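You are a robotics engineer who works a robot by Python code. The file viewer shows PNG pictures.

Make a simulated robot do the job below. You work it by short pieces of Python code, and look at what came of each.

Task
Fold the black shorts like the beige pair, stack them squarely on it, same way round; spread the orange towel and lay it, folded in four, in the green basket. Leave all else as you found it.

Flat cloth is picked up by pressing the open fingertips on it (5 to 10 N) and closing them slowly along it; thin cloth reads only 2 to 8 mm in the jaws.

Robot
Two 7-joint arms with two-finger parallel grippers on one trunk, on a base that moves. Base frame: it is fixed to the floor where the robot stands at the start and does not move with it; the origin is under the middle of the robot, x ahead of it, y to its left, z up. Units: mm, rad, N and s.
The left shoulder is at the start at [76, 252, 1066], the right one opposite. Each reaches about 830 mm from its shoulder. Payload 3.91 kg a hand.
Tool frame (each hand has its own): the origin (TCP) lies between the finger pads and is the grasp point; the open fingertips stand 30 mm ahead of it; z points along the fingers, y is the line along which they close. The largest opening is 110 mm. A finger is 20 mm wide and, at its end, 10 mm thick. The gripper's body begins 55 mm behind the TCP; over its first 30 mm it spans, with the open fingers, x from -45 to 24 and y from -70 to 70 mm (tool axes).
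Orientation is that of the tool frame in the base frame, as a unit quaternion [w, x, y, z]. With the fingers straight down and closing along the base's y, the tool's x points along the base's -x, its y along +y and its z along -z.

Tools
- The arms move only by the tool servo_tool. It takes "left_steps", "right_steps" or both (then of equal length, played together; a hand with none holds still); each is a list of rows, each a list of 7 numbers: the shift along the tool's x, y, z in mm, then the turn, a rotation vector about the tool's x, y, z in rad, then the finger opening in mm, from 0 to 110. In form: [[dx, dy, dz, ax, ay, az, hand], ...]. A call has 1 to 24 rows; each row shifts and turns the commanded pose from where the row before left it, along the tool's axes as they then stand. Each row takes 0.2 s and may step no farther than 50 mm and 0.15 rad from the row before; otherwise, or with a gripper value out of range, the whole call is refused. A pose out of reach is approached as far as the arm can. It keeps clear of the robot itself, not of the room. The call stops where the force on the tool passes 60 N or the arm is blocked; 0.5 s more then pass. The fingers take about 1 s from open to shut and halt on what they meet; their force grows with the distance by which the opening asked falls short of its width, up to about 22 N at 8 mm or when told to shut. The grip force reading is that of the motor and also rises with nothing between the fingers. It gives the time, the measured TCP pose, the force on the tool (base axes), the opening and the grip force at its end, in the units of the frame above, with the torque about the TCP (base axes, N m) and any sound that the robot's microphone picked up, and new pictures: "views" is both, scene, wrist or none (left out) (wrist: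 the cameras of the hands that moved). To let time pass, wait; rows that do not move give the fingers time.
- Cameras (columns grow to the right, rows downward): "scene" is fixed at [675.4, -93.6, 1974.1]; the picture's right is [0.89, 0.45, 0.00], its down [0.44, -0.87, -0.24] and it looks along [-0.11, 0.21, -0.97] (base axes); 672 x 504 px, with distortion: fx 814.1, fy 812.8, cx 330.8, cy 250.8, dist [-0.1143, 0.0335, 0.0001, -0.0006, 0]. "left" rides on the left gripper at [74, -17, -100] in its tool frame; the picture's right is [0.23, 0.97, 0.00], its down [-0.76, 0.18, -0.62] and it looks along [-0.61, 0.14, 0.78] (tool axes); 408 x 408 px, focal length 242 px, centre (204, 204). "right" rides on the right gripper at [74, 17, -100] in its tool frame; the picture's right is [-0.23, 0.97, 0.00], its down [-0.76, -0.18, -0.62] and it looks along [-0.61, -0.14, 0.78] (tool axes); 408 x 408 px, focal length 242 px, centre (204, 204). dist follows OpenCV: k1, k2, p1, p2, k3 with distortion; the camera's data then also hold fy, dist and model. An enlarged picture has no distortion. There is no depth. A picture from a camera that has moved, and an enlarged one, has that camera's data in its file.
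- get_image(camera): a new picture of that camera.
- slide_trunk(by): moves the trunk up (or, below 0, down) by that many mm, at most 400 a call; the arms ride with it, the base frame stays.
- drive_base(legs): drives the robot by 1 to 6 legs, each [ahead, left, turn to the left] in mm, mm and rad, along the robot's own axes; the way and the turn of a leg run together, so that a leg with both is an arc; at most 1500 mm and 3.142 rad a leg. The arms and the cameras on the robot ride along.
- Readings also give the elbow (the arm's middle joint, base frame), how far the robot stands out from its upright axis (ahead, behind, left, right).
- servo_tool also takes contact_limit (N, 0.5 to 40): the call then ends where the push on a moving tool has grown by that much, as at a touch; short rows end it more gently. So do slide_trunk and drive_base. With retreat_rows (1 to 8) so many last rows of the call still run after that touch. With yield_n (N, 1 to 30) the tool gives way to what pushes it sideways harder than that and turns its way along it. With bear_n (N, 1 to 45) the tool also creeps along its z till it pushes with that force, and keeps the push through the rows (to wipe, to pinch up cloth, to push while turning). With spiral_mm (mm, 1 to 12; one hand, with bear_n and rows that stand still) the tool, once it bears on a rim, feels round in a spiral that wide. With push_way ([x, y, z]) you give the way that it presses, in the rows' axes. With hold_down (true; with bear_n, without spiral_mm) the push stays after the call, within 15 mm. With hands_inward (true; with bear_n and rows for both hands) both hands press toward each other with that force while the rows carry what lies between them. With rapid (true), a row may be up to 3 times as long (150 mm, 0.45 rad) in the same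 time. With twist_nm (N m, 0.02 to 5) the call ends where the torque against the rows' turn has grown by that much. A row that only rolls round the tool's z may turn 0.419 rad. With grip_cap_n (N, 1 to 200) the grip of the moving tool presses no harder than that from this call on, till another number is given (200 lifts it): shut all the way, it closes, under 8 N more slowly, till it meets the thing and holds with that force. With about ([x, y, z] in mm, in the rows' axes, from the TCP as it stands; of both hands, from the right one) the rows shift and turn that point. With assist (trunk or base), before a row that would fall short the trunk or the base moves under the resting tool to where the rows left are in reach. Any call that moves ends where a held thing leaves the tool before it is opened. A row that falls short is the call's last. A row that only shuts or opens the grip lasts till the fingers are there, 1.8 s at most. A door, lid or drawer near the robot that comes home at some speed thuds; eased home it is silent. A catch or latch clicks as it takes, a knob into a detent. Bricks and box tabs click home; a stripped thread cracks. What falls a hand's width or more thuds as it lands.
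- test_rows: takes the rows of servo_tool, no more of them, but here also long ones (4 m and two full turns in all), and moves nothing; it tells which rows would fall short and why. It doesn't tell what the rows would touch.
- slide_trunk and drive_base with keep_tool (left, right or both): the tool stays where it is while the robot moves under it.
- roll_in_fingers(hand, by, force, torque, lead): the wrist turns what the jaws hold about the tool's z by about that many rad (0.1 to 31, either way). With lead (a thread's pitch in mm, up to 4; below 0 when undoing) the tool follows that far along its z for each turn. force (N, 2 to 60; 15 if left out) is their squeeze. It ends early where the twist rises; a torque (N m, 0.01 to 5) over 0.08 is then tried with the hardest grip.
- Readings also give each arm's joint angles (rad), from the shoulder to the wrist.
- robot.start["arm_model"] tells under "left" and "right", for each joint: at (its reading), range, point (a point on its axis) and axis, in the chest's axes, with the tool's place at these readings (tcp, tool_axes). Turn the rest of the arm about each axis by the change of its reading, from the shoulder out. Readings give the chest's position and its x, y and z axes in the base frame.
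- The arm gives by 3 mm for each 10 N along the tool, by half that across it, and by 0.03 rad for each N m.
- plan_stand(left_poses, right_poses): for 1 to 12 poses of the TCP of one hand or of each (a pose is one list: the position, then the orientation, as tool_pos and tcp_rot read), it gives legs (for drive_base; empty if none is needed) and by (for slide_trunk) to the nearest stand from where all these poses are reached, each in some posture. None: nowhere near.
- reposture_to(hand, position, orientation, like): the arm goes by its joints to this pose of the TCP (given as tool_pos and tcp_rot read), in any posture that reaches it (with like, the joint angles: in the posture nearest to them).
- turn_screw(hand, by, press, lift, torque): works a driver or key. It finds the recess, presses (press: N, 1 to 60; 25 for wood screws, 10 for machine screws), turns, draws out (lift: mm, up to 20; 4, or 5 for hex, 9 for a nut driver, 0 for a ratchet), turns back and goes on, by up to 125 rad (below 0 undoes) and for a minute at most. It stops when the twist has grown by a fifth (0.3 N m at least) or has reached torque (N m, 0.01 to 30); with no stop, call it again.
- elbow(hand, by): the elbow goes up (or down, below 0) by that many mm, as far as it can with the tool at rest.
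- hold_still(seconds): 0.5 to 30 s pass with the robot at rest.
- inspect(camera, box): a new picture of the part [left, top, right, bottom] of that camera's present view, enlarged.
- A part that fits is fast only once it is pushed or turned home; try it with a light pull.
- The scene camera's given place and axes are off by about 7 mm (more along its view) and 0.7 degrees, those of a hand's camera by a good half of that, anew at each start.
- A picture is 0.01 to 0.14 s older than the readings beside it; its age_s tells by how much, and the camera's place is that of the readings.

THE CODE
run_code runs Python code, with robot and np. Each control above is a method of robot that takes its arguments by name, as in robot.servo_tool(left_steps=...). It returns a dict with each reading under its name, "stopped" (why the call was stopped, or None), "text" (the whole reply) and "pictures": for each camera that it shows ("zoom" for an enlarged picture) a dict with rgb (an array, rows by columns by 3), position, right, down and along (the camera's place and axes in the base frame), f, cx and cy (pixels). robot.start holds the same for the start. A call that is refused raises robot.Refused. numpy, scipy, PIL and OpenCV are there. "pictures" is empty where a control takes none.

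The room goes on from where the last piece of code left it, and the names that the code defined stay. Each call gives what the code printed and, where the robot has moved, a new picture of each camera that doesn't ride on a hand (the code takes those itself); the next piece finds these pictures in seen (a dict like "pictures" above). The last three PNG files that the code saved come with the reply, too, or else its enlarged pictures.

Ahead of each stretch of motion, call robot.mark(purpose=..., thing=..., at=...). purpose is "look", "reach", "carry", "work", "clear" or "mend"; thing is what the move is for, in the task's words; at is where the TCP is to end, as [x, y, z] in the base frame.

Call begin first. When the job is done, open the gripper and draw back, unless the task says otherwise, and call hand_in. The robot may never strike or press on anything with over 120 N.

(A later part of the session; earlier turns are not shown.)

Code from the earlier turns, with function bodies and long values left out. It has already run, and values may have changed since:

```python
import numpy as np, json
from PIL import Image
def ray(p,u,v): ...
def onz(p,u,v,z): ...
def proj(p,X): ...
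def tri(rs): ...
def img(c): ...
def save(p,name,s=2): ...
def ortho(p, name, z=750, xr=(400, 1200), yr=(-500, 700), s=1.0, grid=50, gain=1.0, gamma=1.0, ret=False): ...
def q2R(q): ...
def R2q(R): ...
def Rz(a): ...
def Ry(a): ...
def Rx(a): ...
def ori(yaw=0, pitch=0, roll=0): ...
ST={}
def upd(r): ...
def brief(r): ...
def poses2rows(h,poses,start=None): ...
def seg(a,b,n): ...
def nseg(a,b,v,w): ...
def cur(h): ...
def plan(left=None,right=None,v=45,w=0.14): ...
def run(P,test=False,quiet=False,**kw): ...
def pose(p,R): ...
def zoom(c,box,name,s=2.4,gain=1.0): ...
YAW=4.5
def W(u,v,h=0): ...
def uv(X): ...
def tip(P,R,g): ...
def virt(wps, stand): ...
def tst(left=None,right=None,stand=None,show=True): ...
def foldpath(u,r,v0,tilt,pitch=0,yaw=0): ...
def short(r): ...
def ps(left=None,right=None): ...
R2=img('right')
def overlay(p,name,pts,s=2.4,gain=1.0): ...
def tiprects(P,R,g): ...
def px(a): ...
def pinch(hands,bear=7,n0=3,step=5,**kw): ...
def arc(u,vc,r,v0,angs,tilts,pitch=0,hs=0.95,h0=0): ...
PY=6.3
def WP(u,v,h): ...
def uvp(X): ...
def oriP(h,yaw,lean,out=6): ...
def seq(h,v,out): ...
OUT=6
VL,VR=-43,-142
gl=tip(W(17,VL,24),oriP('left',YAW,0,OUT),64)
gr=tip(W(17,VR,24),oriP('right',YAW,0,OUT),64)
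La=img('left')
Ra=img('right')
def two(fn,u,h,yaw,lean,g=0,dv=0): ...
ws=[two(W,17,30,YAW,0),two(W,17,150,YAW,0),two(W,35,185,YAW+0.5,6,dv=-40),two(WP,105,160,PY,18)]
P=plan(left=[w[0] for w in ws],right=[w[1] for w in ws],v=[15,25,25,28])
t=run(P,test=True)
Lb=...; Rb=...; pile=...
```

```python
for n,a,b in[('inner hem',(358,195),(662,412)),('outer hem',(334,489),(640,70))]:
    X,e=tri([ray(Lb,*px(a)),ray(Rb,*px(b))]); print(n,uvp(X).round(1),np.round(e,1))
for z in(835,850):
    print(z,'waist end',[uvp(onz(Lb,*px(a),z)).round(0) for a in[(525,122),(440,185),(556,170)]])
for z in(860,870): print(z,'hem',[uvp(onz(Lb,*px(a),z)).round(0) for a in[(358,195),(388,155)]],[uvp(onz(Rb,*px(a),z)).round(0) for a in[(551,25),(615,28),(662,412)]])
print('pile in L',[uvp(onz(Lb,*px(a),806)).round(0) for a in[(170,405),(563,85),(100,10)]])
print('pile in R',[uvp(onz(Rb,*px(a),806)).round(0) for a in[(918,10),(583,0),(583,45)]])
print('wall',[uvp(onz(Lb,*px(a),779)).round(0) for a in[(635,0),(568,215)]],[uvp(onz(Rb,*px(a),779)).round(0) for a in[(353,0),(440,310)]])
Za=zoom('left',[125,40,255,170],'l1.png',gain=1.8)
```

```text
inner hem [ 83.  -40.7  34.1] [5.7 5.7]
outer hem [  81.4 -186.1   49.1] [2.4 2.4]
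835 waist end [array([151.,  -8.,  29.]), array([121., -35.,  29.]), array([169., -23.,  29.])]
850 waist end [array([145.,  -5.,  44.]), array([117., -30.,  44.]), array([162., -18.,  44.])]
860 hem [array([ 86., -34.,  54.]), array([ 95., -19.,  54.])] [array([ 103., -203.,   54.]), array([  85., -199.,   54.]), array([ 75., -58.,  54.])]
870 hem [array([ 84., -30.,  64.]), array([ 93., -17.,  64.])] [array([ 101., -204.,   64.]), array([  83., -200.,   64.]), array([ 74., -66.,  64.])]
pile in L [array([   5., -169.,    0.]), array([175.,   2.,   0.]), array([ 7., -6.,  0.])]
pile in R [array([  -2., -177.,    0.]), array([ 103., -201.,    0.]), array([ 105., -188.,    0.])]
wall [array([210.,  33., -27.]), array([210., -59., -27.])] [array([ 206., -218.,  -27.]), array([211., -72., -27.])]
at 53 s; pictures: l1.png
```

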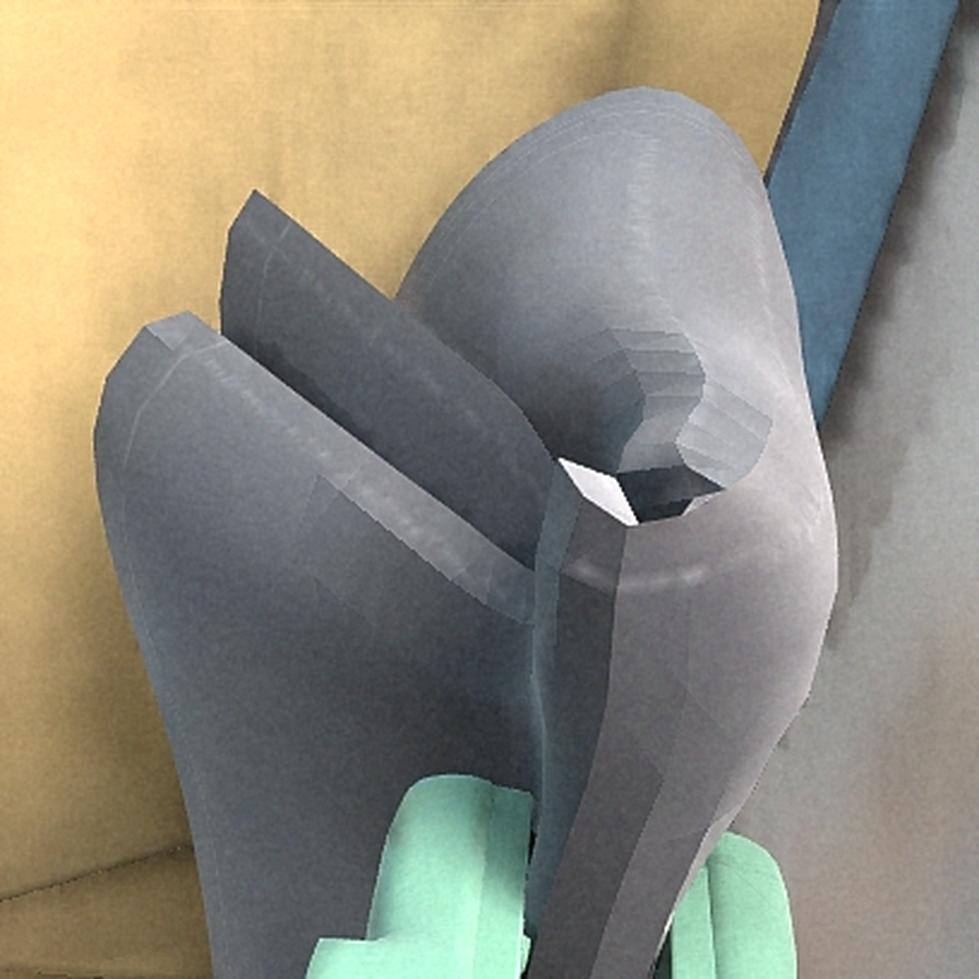

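```python
ws=[two(WP,135,150,PY,30),two(WP,150,132,PY,42)]
P=plan(left=[w[0] for w in ws],right=[w[1] for w in ws],v=12,w=0.08)
t=run(P,test=True)
if 'every row' in t['text']:
    robot.mark(purpose='carry',thing='black shorts',at=[float(x) for x in ws[-1][1][0].round()])
    r=run(P)
    Lc=img('left');Rc=img('right'); overlay(Lc,'l1.png',[pile],gain=1.3); overlay(Rc,'r1.png',[pile],gain=1.3)
```

```text
6 rows: every row is in reach
t 54.5 stopped None
  left [911.9, -229.0, 963.3] z [ 0.68 -0.03 -0.74] y [0.74 0.08 0.67] F [0.8, -1.7, -0.6] w 9.4 gf 17.5 elb [679.9, 64.8, 1143.0] q [2.377, -0.038, -1.768, 1.4, 1.105, -1.258, 0.0]
  right [922.0, -332.6, 961.2] z [ 0.65  0.18 -0.74] y [-0.74 -0.09 -0.67] F [-0.3, 2.6, -0.6] w 8.5 gf 20.0 elb [645.0, -635.0, 1093.0] q [2.243, 0.862, -1.611, 1.939, 1.049, -1.136, -0.45]
   left joints allow a turn about the tool's z of: [2.967, -3.665] | right joints allow a turn about the tool's z of: [4.712, -2.967] | trunk travel left (down, up): [-330.0, 184.0] | robot x, y, heading: [296.8, -168.9, 0.072] | stands out: [640.0, 310.0, 310.0, 550.0] | chest position: [356.2, -169.2, 1077.6]
at 55 s; pictures: scene, l1.png, r1.png
```

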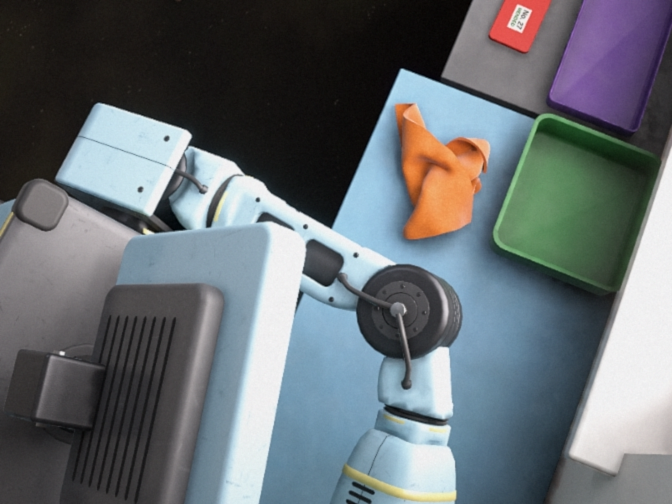

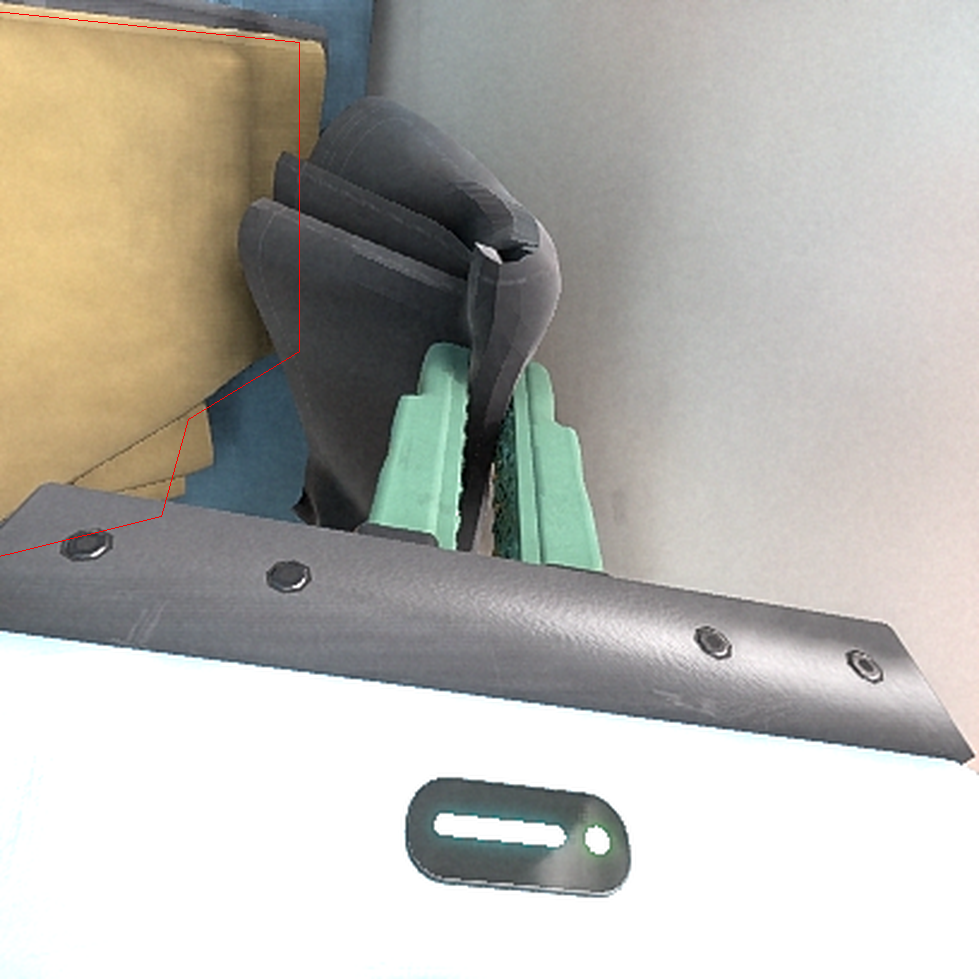

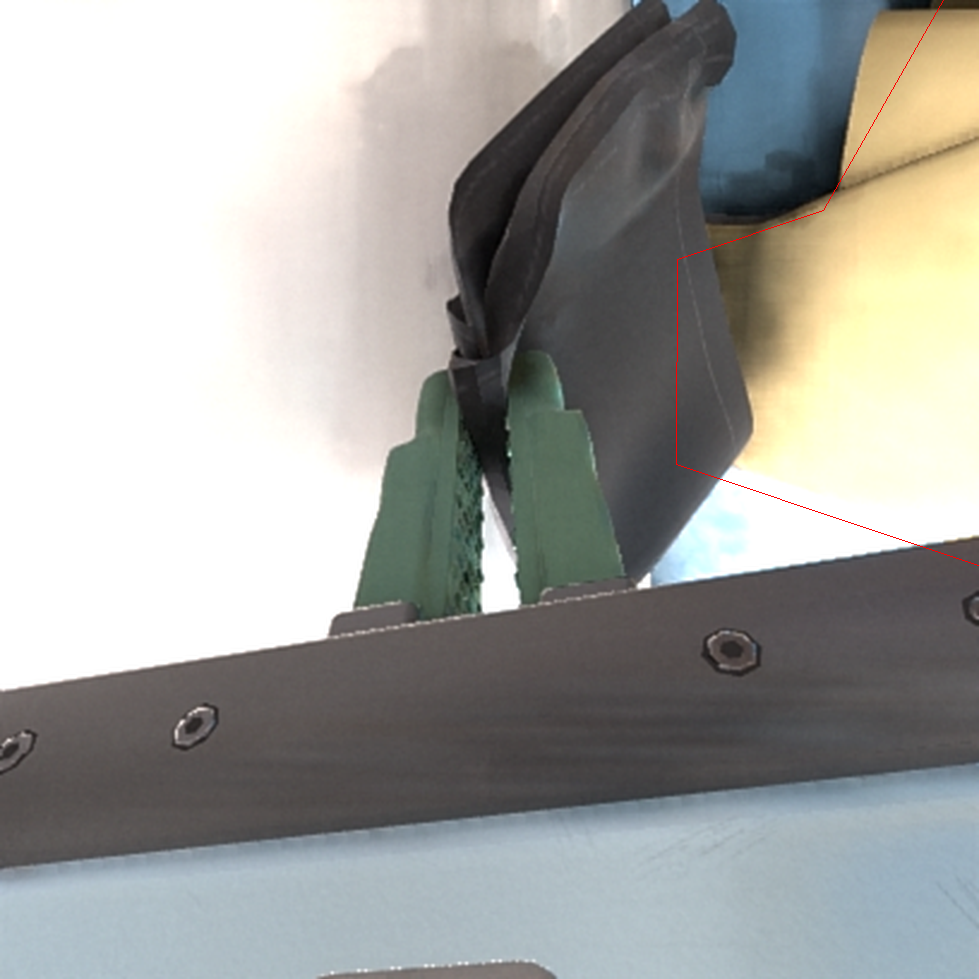

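```python
for n,a,b in[('inner hem',(258,200),(752,428)),('outer hem',(296,508),(735,50))]:
    X,e=tri([ray(Lc,*px(a)),ray(Rc,*px(b))]); print(n,uvp(X).round(1),np.round(e,1))
ws=[two(WP,142,112,PY,45),two(WP,118,98,PY,48),two(WP,90,80,PY,51),two(WP,64,56,PY,54),two(WP,44,30,PY,56)]
P=plan(left=[w[0] for w in ws],right=[w[1] for w in ws],v=12,w=0.08)
t=run(P,test=True)
if 'every row' in t['text']:
    robot.mark(purpose='carry',thing='black shorts',at=[float(x) for x in ws[-1][1][0].round()])
    r=run(P)
    Ld=img('left');Rd=img('right'); overlay(Ld,'l1.png',[pile],gain=1.3); overlay(Rd,'r1.png',[pile],gain=1.3)
```

```text
inner hem [139.4 -41.6   8.8] [9.6 9.6]
outer hem [ 147.6 -187.1   24.5] [6.9 6.9]
15 rows: every row is in reach
t 61.9 stopped None
  left [800.6, -243.3, 857.7] z [ 0.83 -0.02 -0.56] y [0.55 0.06 0.83] F [2.3, -3.7, -0.6] w 9.4 gf 17.8 elb [684.1, 34.1, 1100.1] q [2.272, -0.138, -1.998, 1.803, 0.667, -1.496, 0.588]
  right [811.8, -344.6, 853.0] z [ 0.81  0.2  -0.56] y [-0.56 -0.06 -0.83] F [-1.5, 4.4, 0.1] w 8.3 gf 19.5 elb [596.0, -679.0, 1017.9] q [1.902, 1.047, -1.738, 2.393, 0.229, -1.189, 0.007]
   left joints allow a turn about the tool's z of: [0.524, -3.665] | right joints allow a turn about the tool's z of: [4.712, -3.491] | trunk travel left (down, up): [-330.0, 184.0] | robot x, y, heading: [296.8, -168.9, 0.072] | stands out: [540.0, 310.0, 310.0, 590.0] | chest position: [356.0, -169.3, 1076.6]
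at 62 s; pictures: scene, l1.png, r1.png
```

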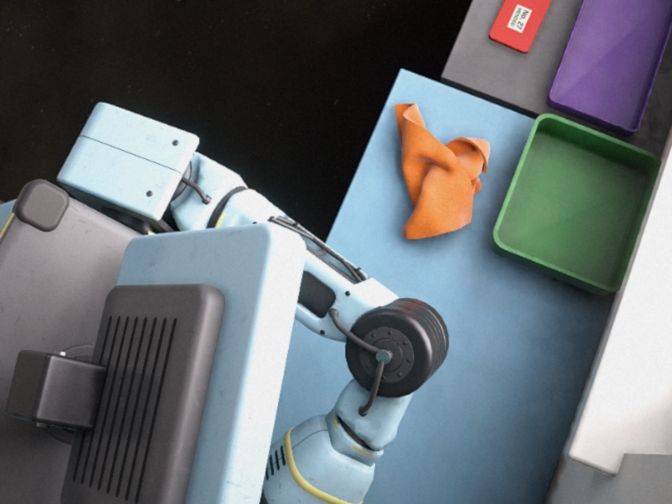

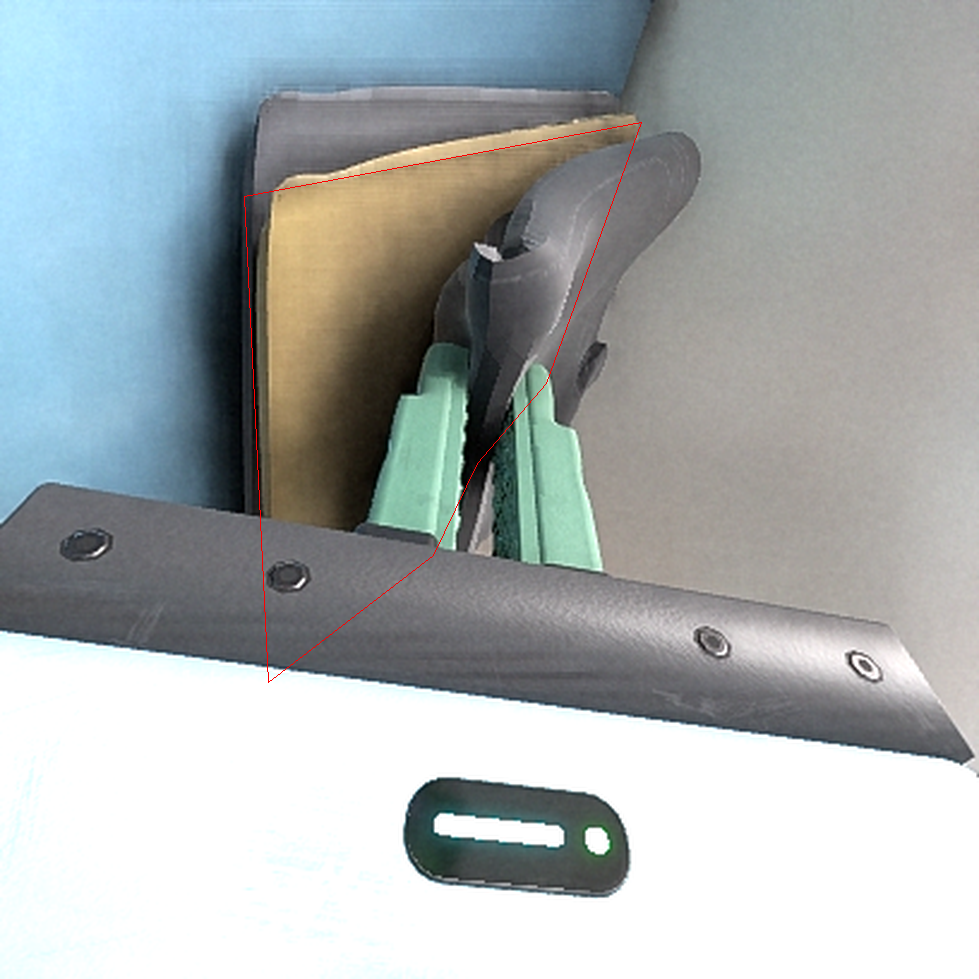

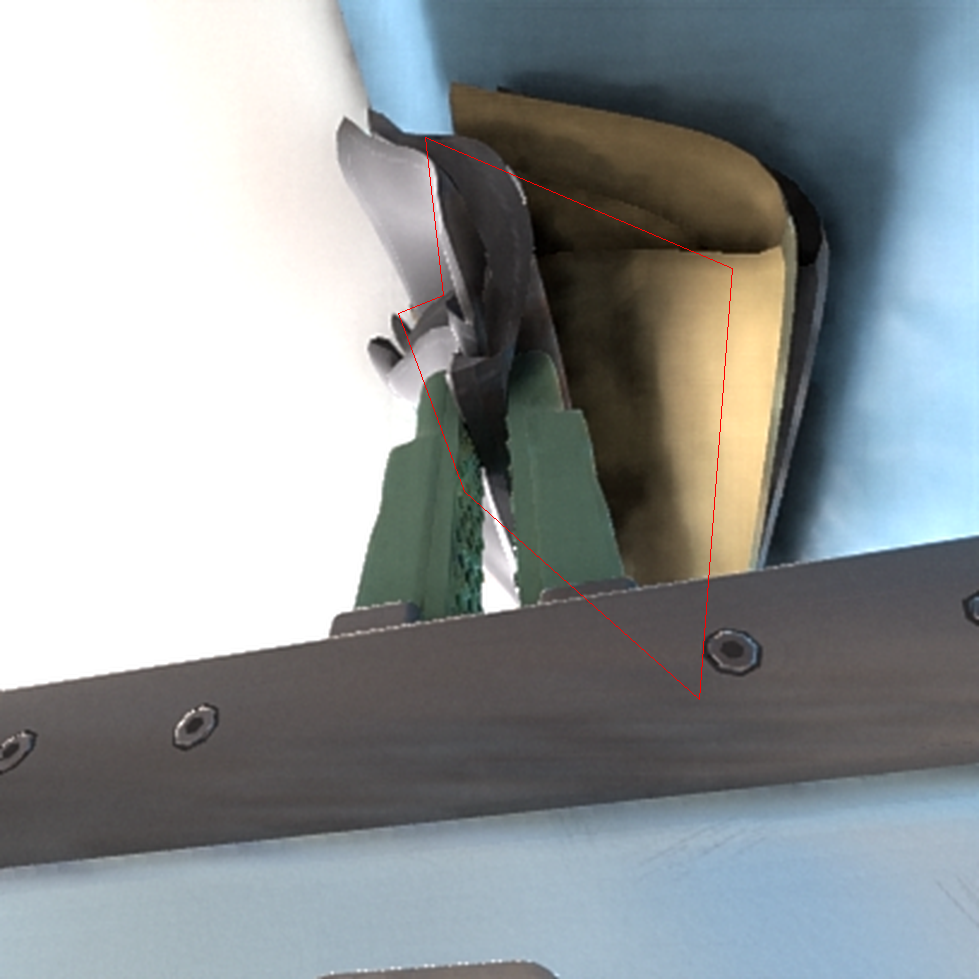

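```python
X,e=tri([ray(Rb,*px((918,10))),ray(Rd,*px((785,250))),ray(R2,*px((198,261)))]);print('nearR',uvp(X).round(1),np.round(e,1))
X,e=tri([ray(Rb,*px((918,10))),ray(Rd,*px((785,250)))]);print('nearR',uvp(X).round(1),np.round(e,1))
X,e=tri([ray(Lb,*px((563,85))),ray(Lc,*px((323,45))),ray(Ld,*px((632,115)))]);print('farL',uvp(X).round(1),np.round(e,1))
for z in(796,801,806,811):
    print(z,'L near',[uvp(onz(Ld,*px(a),z)).round(0) for a in[(278,188),(268,510)]],'R near',[uvp(onz(Rd,*px(a),z)).round(0) for a in[(785,250),(752,565)]], 'Lb',[uvp(onz(Lb,*px(a),z)).round(0) for a in[(170,405),(100,10)]],'Rb',uvp(onz(Rb,*px((870,220)),z)).round(0))
for h in('left','right'): print(h,uvp(ST[h][0]+30*ST[h][1][:,2]).round(1))
for z in(820,835): print('waist end L',[uvp(onz(Ld,*px(a),z)).round(0) for a in[(680,133),(700,170),(605,345)]])
Za=zoom('left',[150,30,310,190],'l1.png',gain=1.8);Zb=zoom('right',[120,30,280,190],'r1.png',gain=1.8)
```

```text
nearR [  -4.1 -176.4   -7.4] [0.7 2.8 2.6]
nearR [  -4.7 -174.7  -11.4] [0.4 0.4]
farL [180.9   0.8  -8.2] [2.  2.1 0.6]
796 L near [array([ 16.,  -5., -10.]), array([  9., -95., -10.])] R near [array([  -6., -175.,  -10.]), array([ -8., -84., -10.])] Lb [array([   3., -177.,  -10.]), array([  6.,  -8., -10.])] Rb [  -3. -107.  -10.]
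801 L near [array([11., -2., -5.]), array([  5., -88.,  -5.])] R near [array([  -9., -178.,   -5.]), array([-11., -92.,  -5.])] Lb [array([   4., -173.,   -5.]), array([ 6., -7., -5.])] Rb [  -2. -109.   -5.]
806 L near [array([7., 0., 0.]), array([  2., -81.,   0.])] R near [array([ -12., -181.,    0.]), array([-14., -99.,   0.])] Lb [array([   5., -169.,    0.]), array([ 7., -6.,  0.])] Rb [  -1. -111.    0.]
811 L near [array([3., 3., 5.]), array([ -2., -74.,   5.])] R near [array([ -15., -184.,    5.]), array([ -17., -107.,    5.])] Lb [array([   6., -165.,    5.]), array([ 8., -5.,  5.])] Rb [  -0. -113.    5.]
left [ 43.4 -44.8  35. ]
right [  43.3 -140.3   30.2]
waist end L [array([174.,   3.,  14.]), array([222., -14.,  14.]), array([192., -92.,  14.])]
waist end L [array([125.,  11.,  29.]), array([163.,  -3.,  29.]), array([139., -64.,  29.])]
at 62 s; pictures: l1.png, r1.png
```

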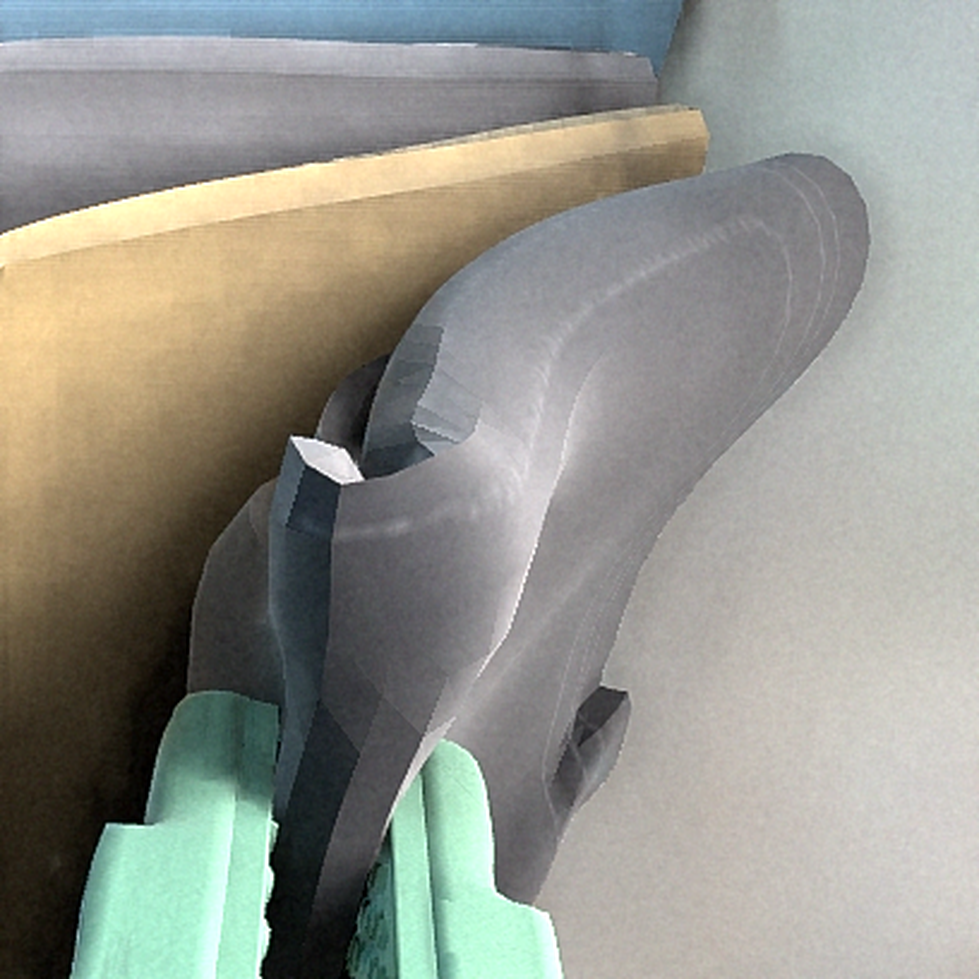

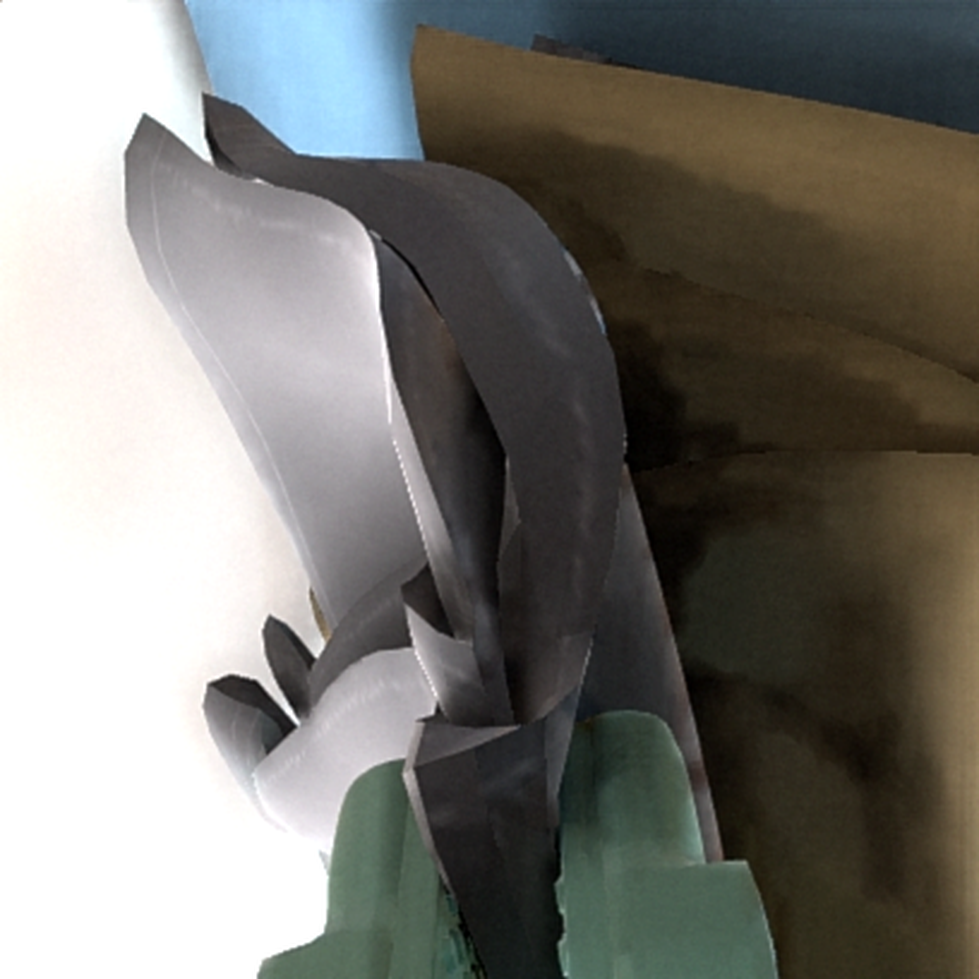

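```python
def two2(u,h,lean,g,du=2,sp=0):
    return tip(WP(u+du,VL-1+sp,h+4),oriP('left',PY,lean,OUT),g),tip(WP(u-du,VR+2-sp,h),oriP('right',PY,lean,OUT),g)
ws=[two2(36,16,56,0)]
P=plan(left=[w[0] for w in ws],right=[w[1] for w in ws],v=8)
ws2=[two2(36,16,56,16),two2(36,17,56,24),two2(20,19,55,24),two2(3,24,52,24),two2(-8,55,42,30,sp=8),two2(-5,120,18,50,sp=25)]
tst(left=[w[0] for w in ws+ws2],right=[w[1] for w in ws+ws2])
robot.mark(purpose='carry',thing='black shorts',at=[float(x) for x in ws[-1][1][0].round()])
r=run(P)
```

```text
None right hand would fall short: row 6 (row 6: joint 4 at its end (1 is at the shoulder); short by 20.0 mm and 0.087 rad; another posture of the arm reaches the last pose; with assist the robot looks for a place from which the rows are in reach)
t 63.0 stopped None
  left [795.0, -243.0, 842.5] z [ 0.83 -0.01 -0.56] y [0.56 0.06 0.83] F [1.8, -4.4, -0.2] w 9.4 gf 18.2 elb [684.1, 29.9, 1088.9] q [2.241, -0.152, -2.019, 1.799, 0.644, -1.508, 0.609]
  right [803.2, -345.1, 839.2] z [ 0.81  0.2  -0.56] y [-0.55 -0.07 -0.83] F [-0.8, 5.1, -0.3] w 8.3 gf 19.4 elb [593.9, -678.9, 1009.0] q [1.857, 1.047, -1.754, 2.403, 0.161, -1.199, 0.03]
   left joints allow a turn about the tool's z of: [0.349, -3.665] | right joints allow a turn about the tool's z of: [4.712, -3.491] | trunk travel left (down, up): [-330.0, 184.0] | robot x, y, heading: [296.8, -168.9, 0.072] | stands out: [530.0, 310.0, 320.0, 590.0] | chest position: [356.0, -169.1, 1076.7]
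at 63 s; pictures: scene
```

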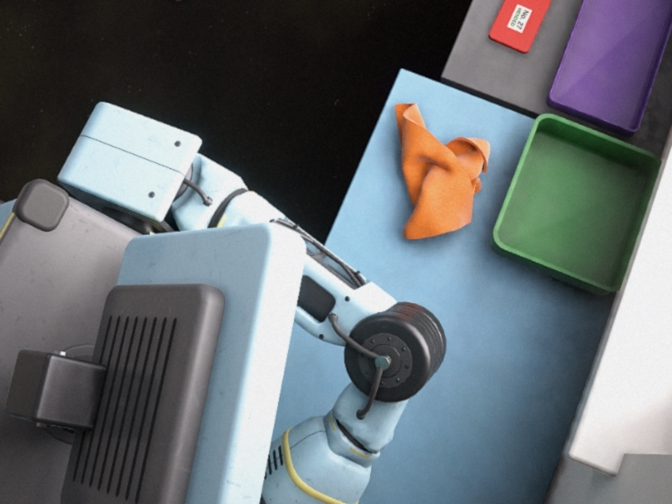

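```python
ws2=[two2(36,16,56,16),two2(36,17,56,24),two2(20,19,54,24),two2(3,23,49,24),two2(-3,52,33,30,sp=6),two2(0,125,12,50,sp=25)]
P=plan(left=[w[0] for w in ws2],right=[w[1] for w in ws2],v=[3,3,9,9,20,35])
t=run(P,test=True)
if 'every row' in t['text']:
    robot.mark(purpose='clear',thing='black shorts',at=[float(x) for x in ws2[-1][1][0].round()])
    r=run(P)
    Le=img('left');Re=img('right'); overlay(Le,'l1.png',[pile],gain=1.3); overlay(Re,'r1.png',[pile],gain=1.3)
    a=ortho(Le,'',z=815,xr=(730,1030),yr=(-440,-140),s=2,gain=1.4,ret=True); b=ortho(Re,'',z=815,xr=(730,1030),yr=(-440,-140),s=2,gain=1.4,ret=True)
    Image.fromarray(np.hstack([a,b])).save('o.png')
```

```text
11 rows: every row is in reach
t 66.5 stopped None
  left [774.1, -219.0, 964.4] z [ 0.21 -0.08 -0.97] y [0.97 0.11 0.2 ] F [0.7, 0.6, -0.3] w 49.6 gf 0.0 elb [683.1, 99.9, 1126.9] q [2.306, 0.07, -1.517, 1.632, 1.545, -1.525, 0.031]
  right [787.1, -373.7, 959.6] z [ 0.2   0.12 -0.97] y [-0.97 -0.1  -0.21] F [0.1, 0.1, -0.1] w 49.6 gf 0.1 elb [609.9, -669.2, 1100.0] q [2.281, 1.004, -1.499, 2.117, 1.6, -1.511, -0.485]
   left joints allow a turn about the tool's z of: [2.967, -2.967] | right joints allow a turn about the tool's z of: [3.491, -2.443] | trunk travel left (down, up): [-329.0, 185.0] | robot x, y, heading: [296.8, -168.9, 0.072] | stands out: [520.0, 310.0, 320.0, 580.0] | chest position: [355.6, -169.2, 1077.3]
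at 66 s; pictures: scene, l1.png, r1.png, o.png
```

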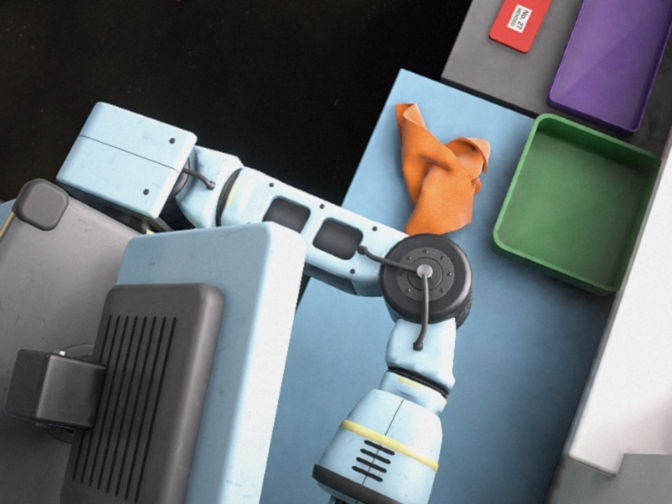

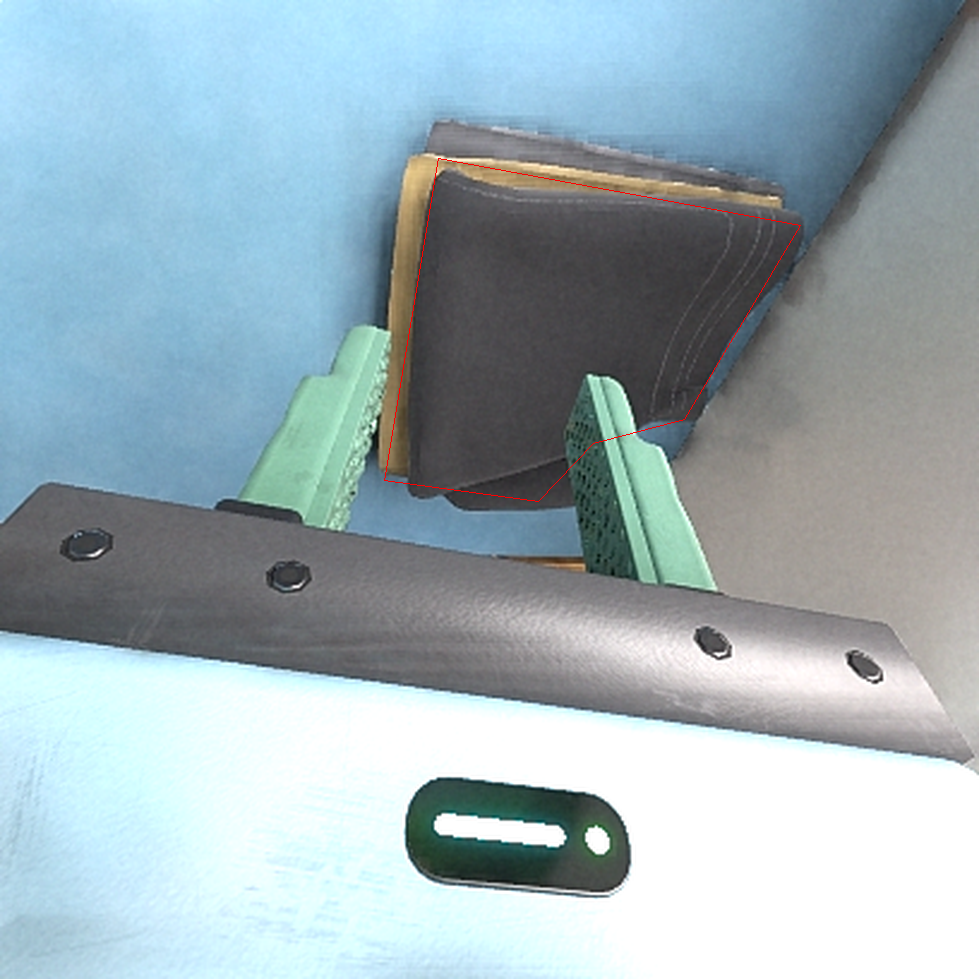

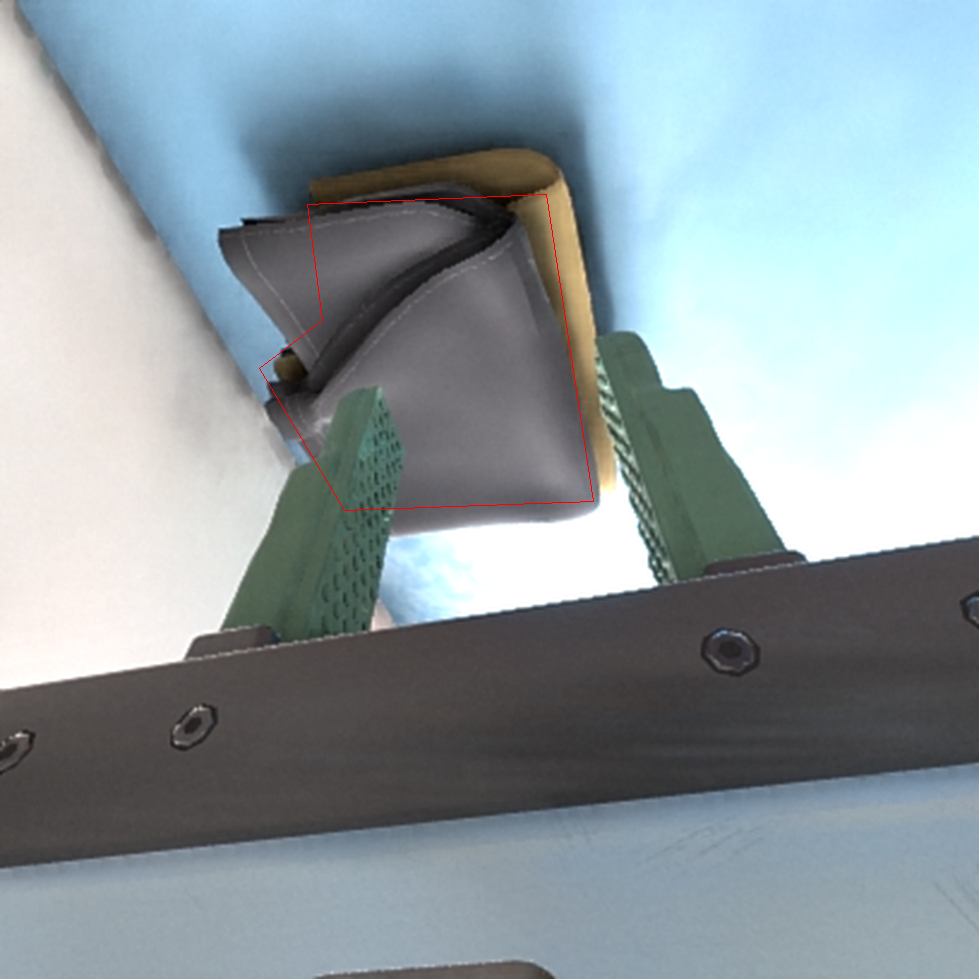

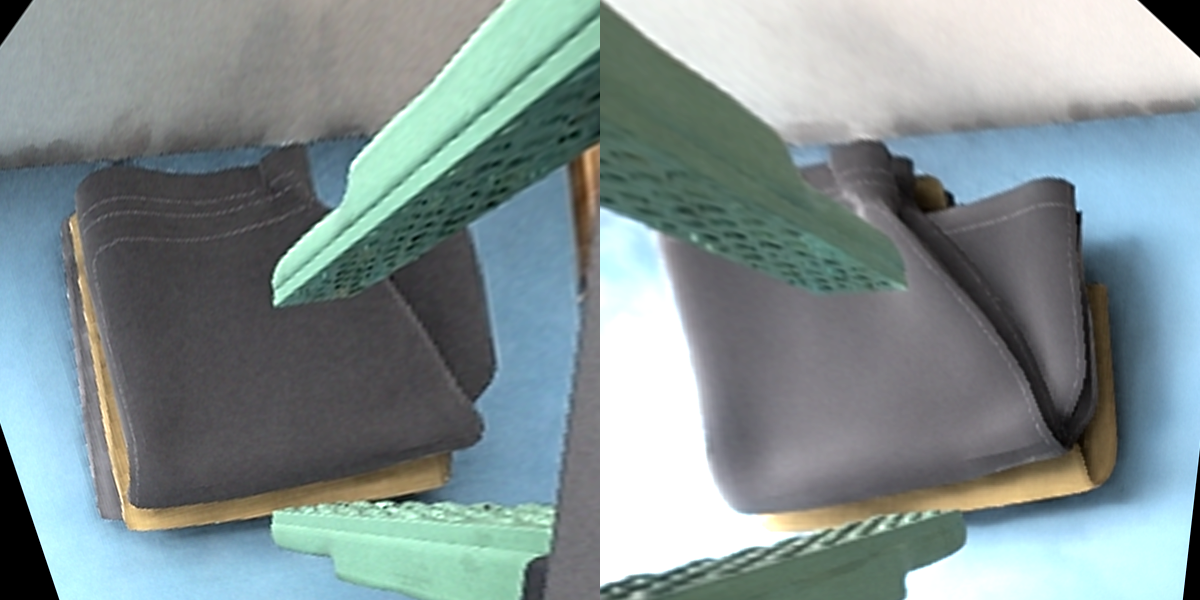

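```python
print('wall L',[uvp(onz(Le,*px(a),779)).round(0) for a in[(960,8),(700,415)]],'R',[uvp(onz(Re,*px(a),779)).round(0) for a in[(20,10),(260,400)]])
print('beige L',[uvp(onz(Le,*px(a),801)).round(0) for a in[(412,156),(380,468),(780,198)]],'R',[uvp(onz(Re,*px(a),799)).round(0) for a in[(563,180),(613,487)]])
print('dark L',[uvp(onz(Le,*px(a),789)).round(0) for a in[(437,121),(782,188)]], 'before',[uvp(onz(Ld,*px(a),789)).round(0) for a in[(268,92),(612,95)]],uvp(onz(Lb,*px((568,77)),789)).round(0))
for n,a,b in[('black nearL',(442,170),(596,508)),('black nearR',(418,496),(516,222)),('waistR',(685,420),(268,405))]:
    X,e=tri([ray(Le,*px(a)),ray(Re,*px(b))]); print(n,uvp(X).round(1),np.round(e,1))
print('black waistL',uvp(onz(Le,*px((800,215)),820)).round(0),'hemR',uvp(onz(Re,*px((220,230)),812)).round(0))
Za=zoom('left',[150,40,345,235],'l1.png',gain=1.8);Zb=zoom('right',[80,45,270,235],'r1.png',gain=1.8)
```

```text
wall L [array([207.,  87., -27.]), array([ 203., -130.,  -27.])] R [array([ 204., -276.,  -27.]), array([207., -75., -27.])]
beige L [array([-9., -3., -5.]), array([  -5., -171.,   -5.]), array([156.,  10.,  -5.])] R [array([  -9., -177.,   -7.]), array([-12.,  -4.,  -7.])]
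dark L [array([  0.,   8., -17.]), array([164.,  12., -17.])] before [array([ 20.,  10., -17.]), array([176.,   5., -17.])] [184.   2. -17.]
black nearL [-0.9 -1.5  7.6] [1.7 1.7]
black nearR [  11.9 -171.8   14.8] [3.9 3.9]
waistR [ 158.5 -102.4   17.6] [2.4 2.4]
black waistL [155.  10.  14.] hemR [ 142. -188.    6.]
at 66 s; pictures: l1.png, r1.png
```

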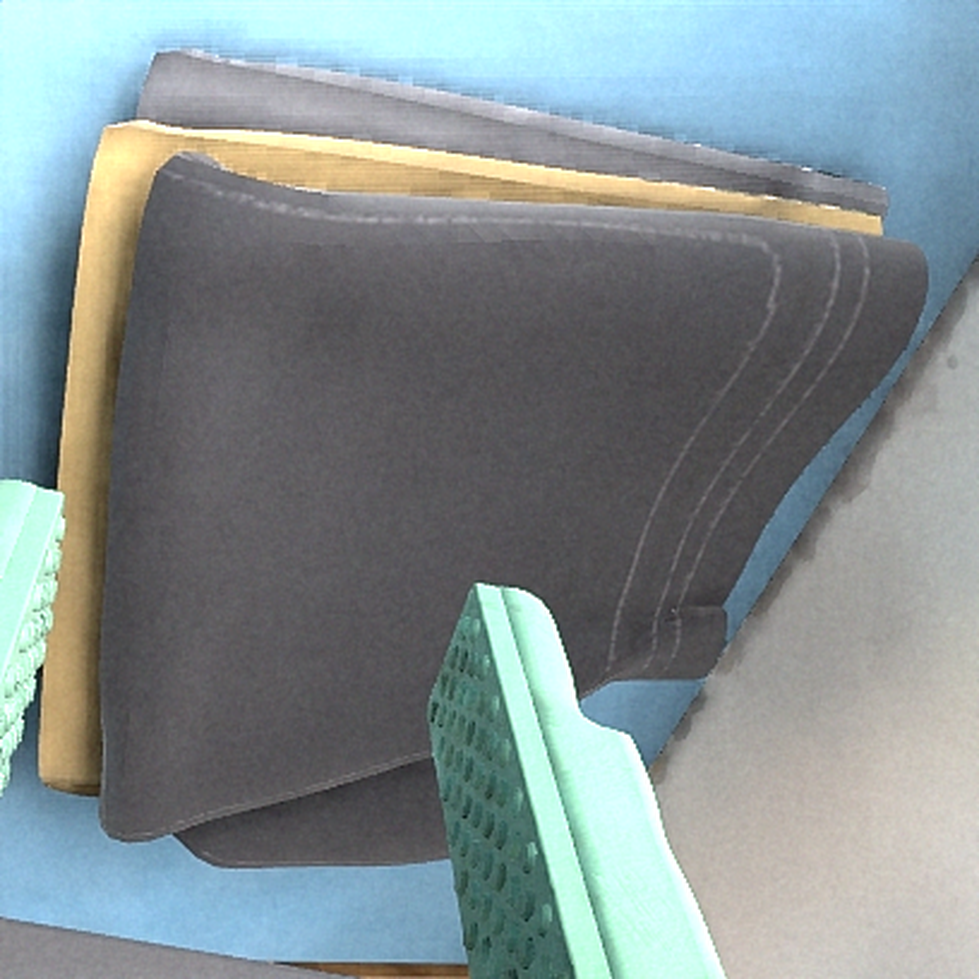

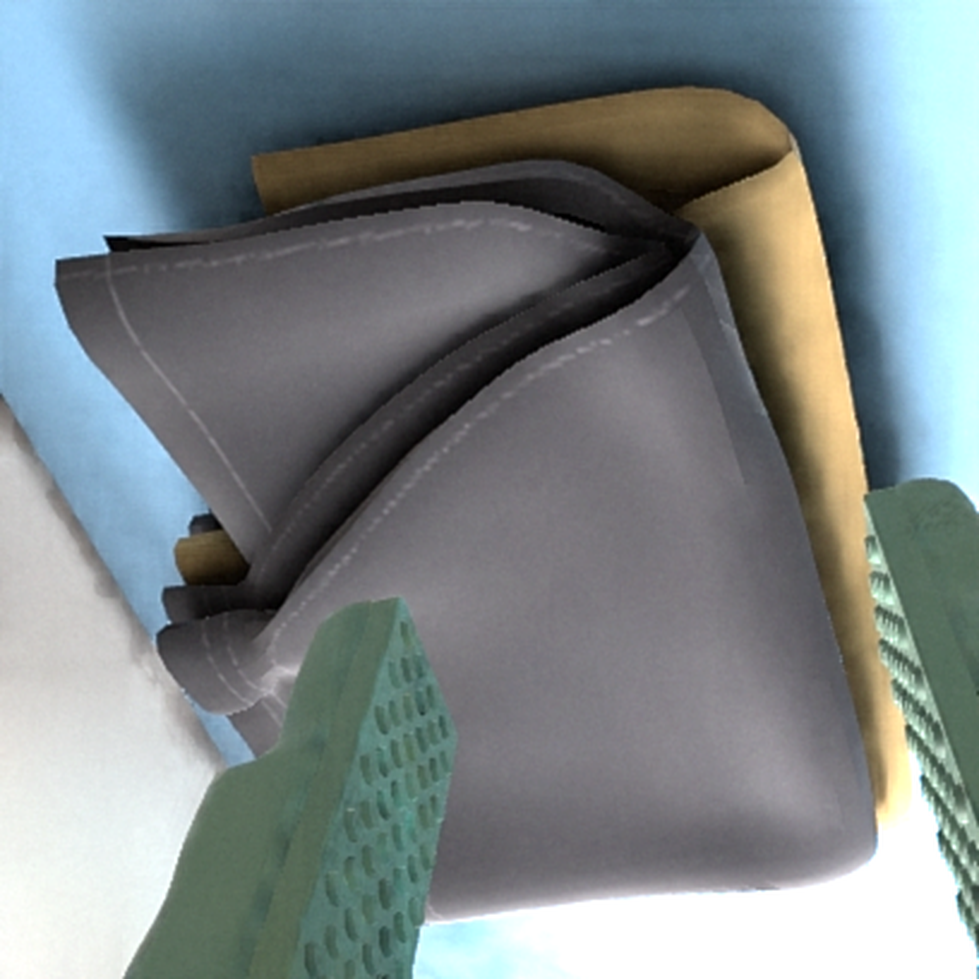

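```python
Ta=zoom('scene',[385,92,505,182],'z1.png',s=1.7,gain=1.0)
Tb=zoom('scene',[390,160,510,250],'z2.png',s=1.7,gain=1.0)
S3=img('scene')
ortho(S3,'o.png',z=790,xr=(470,1000),yr=(150,600),s=2)
```

```text
at 66 s; pictures: z1.png, z2.png, o.png
```

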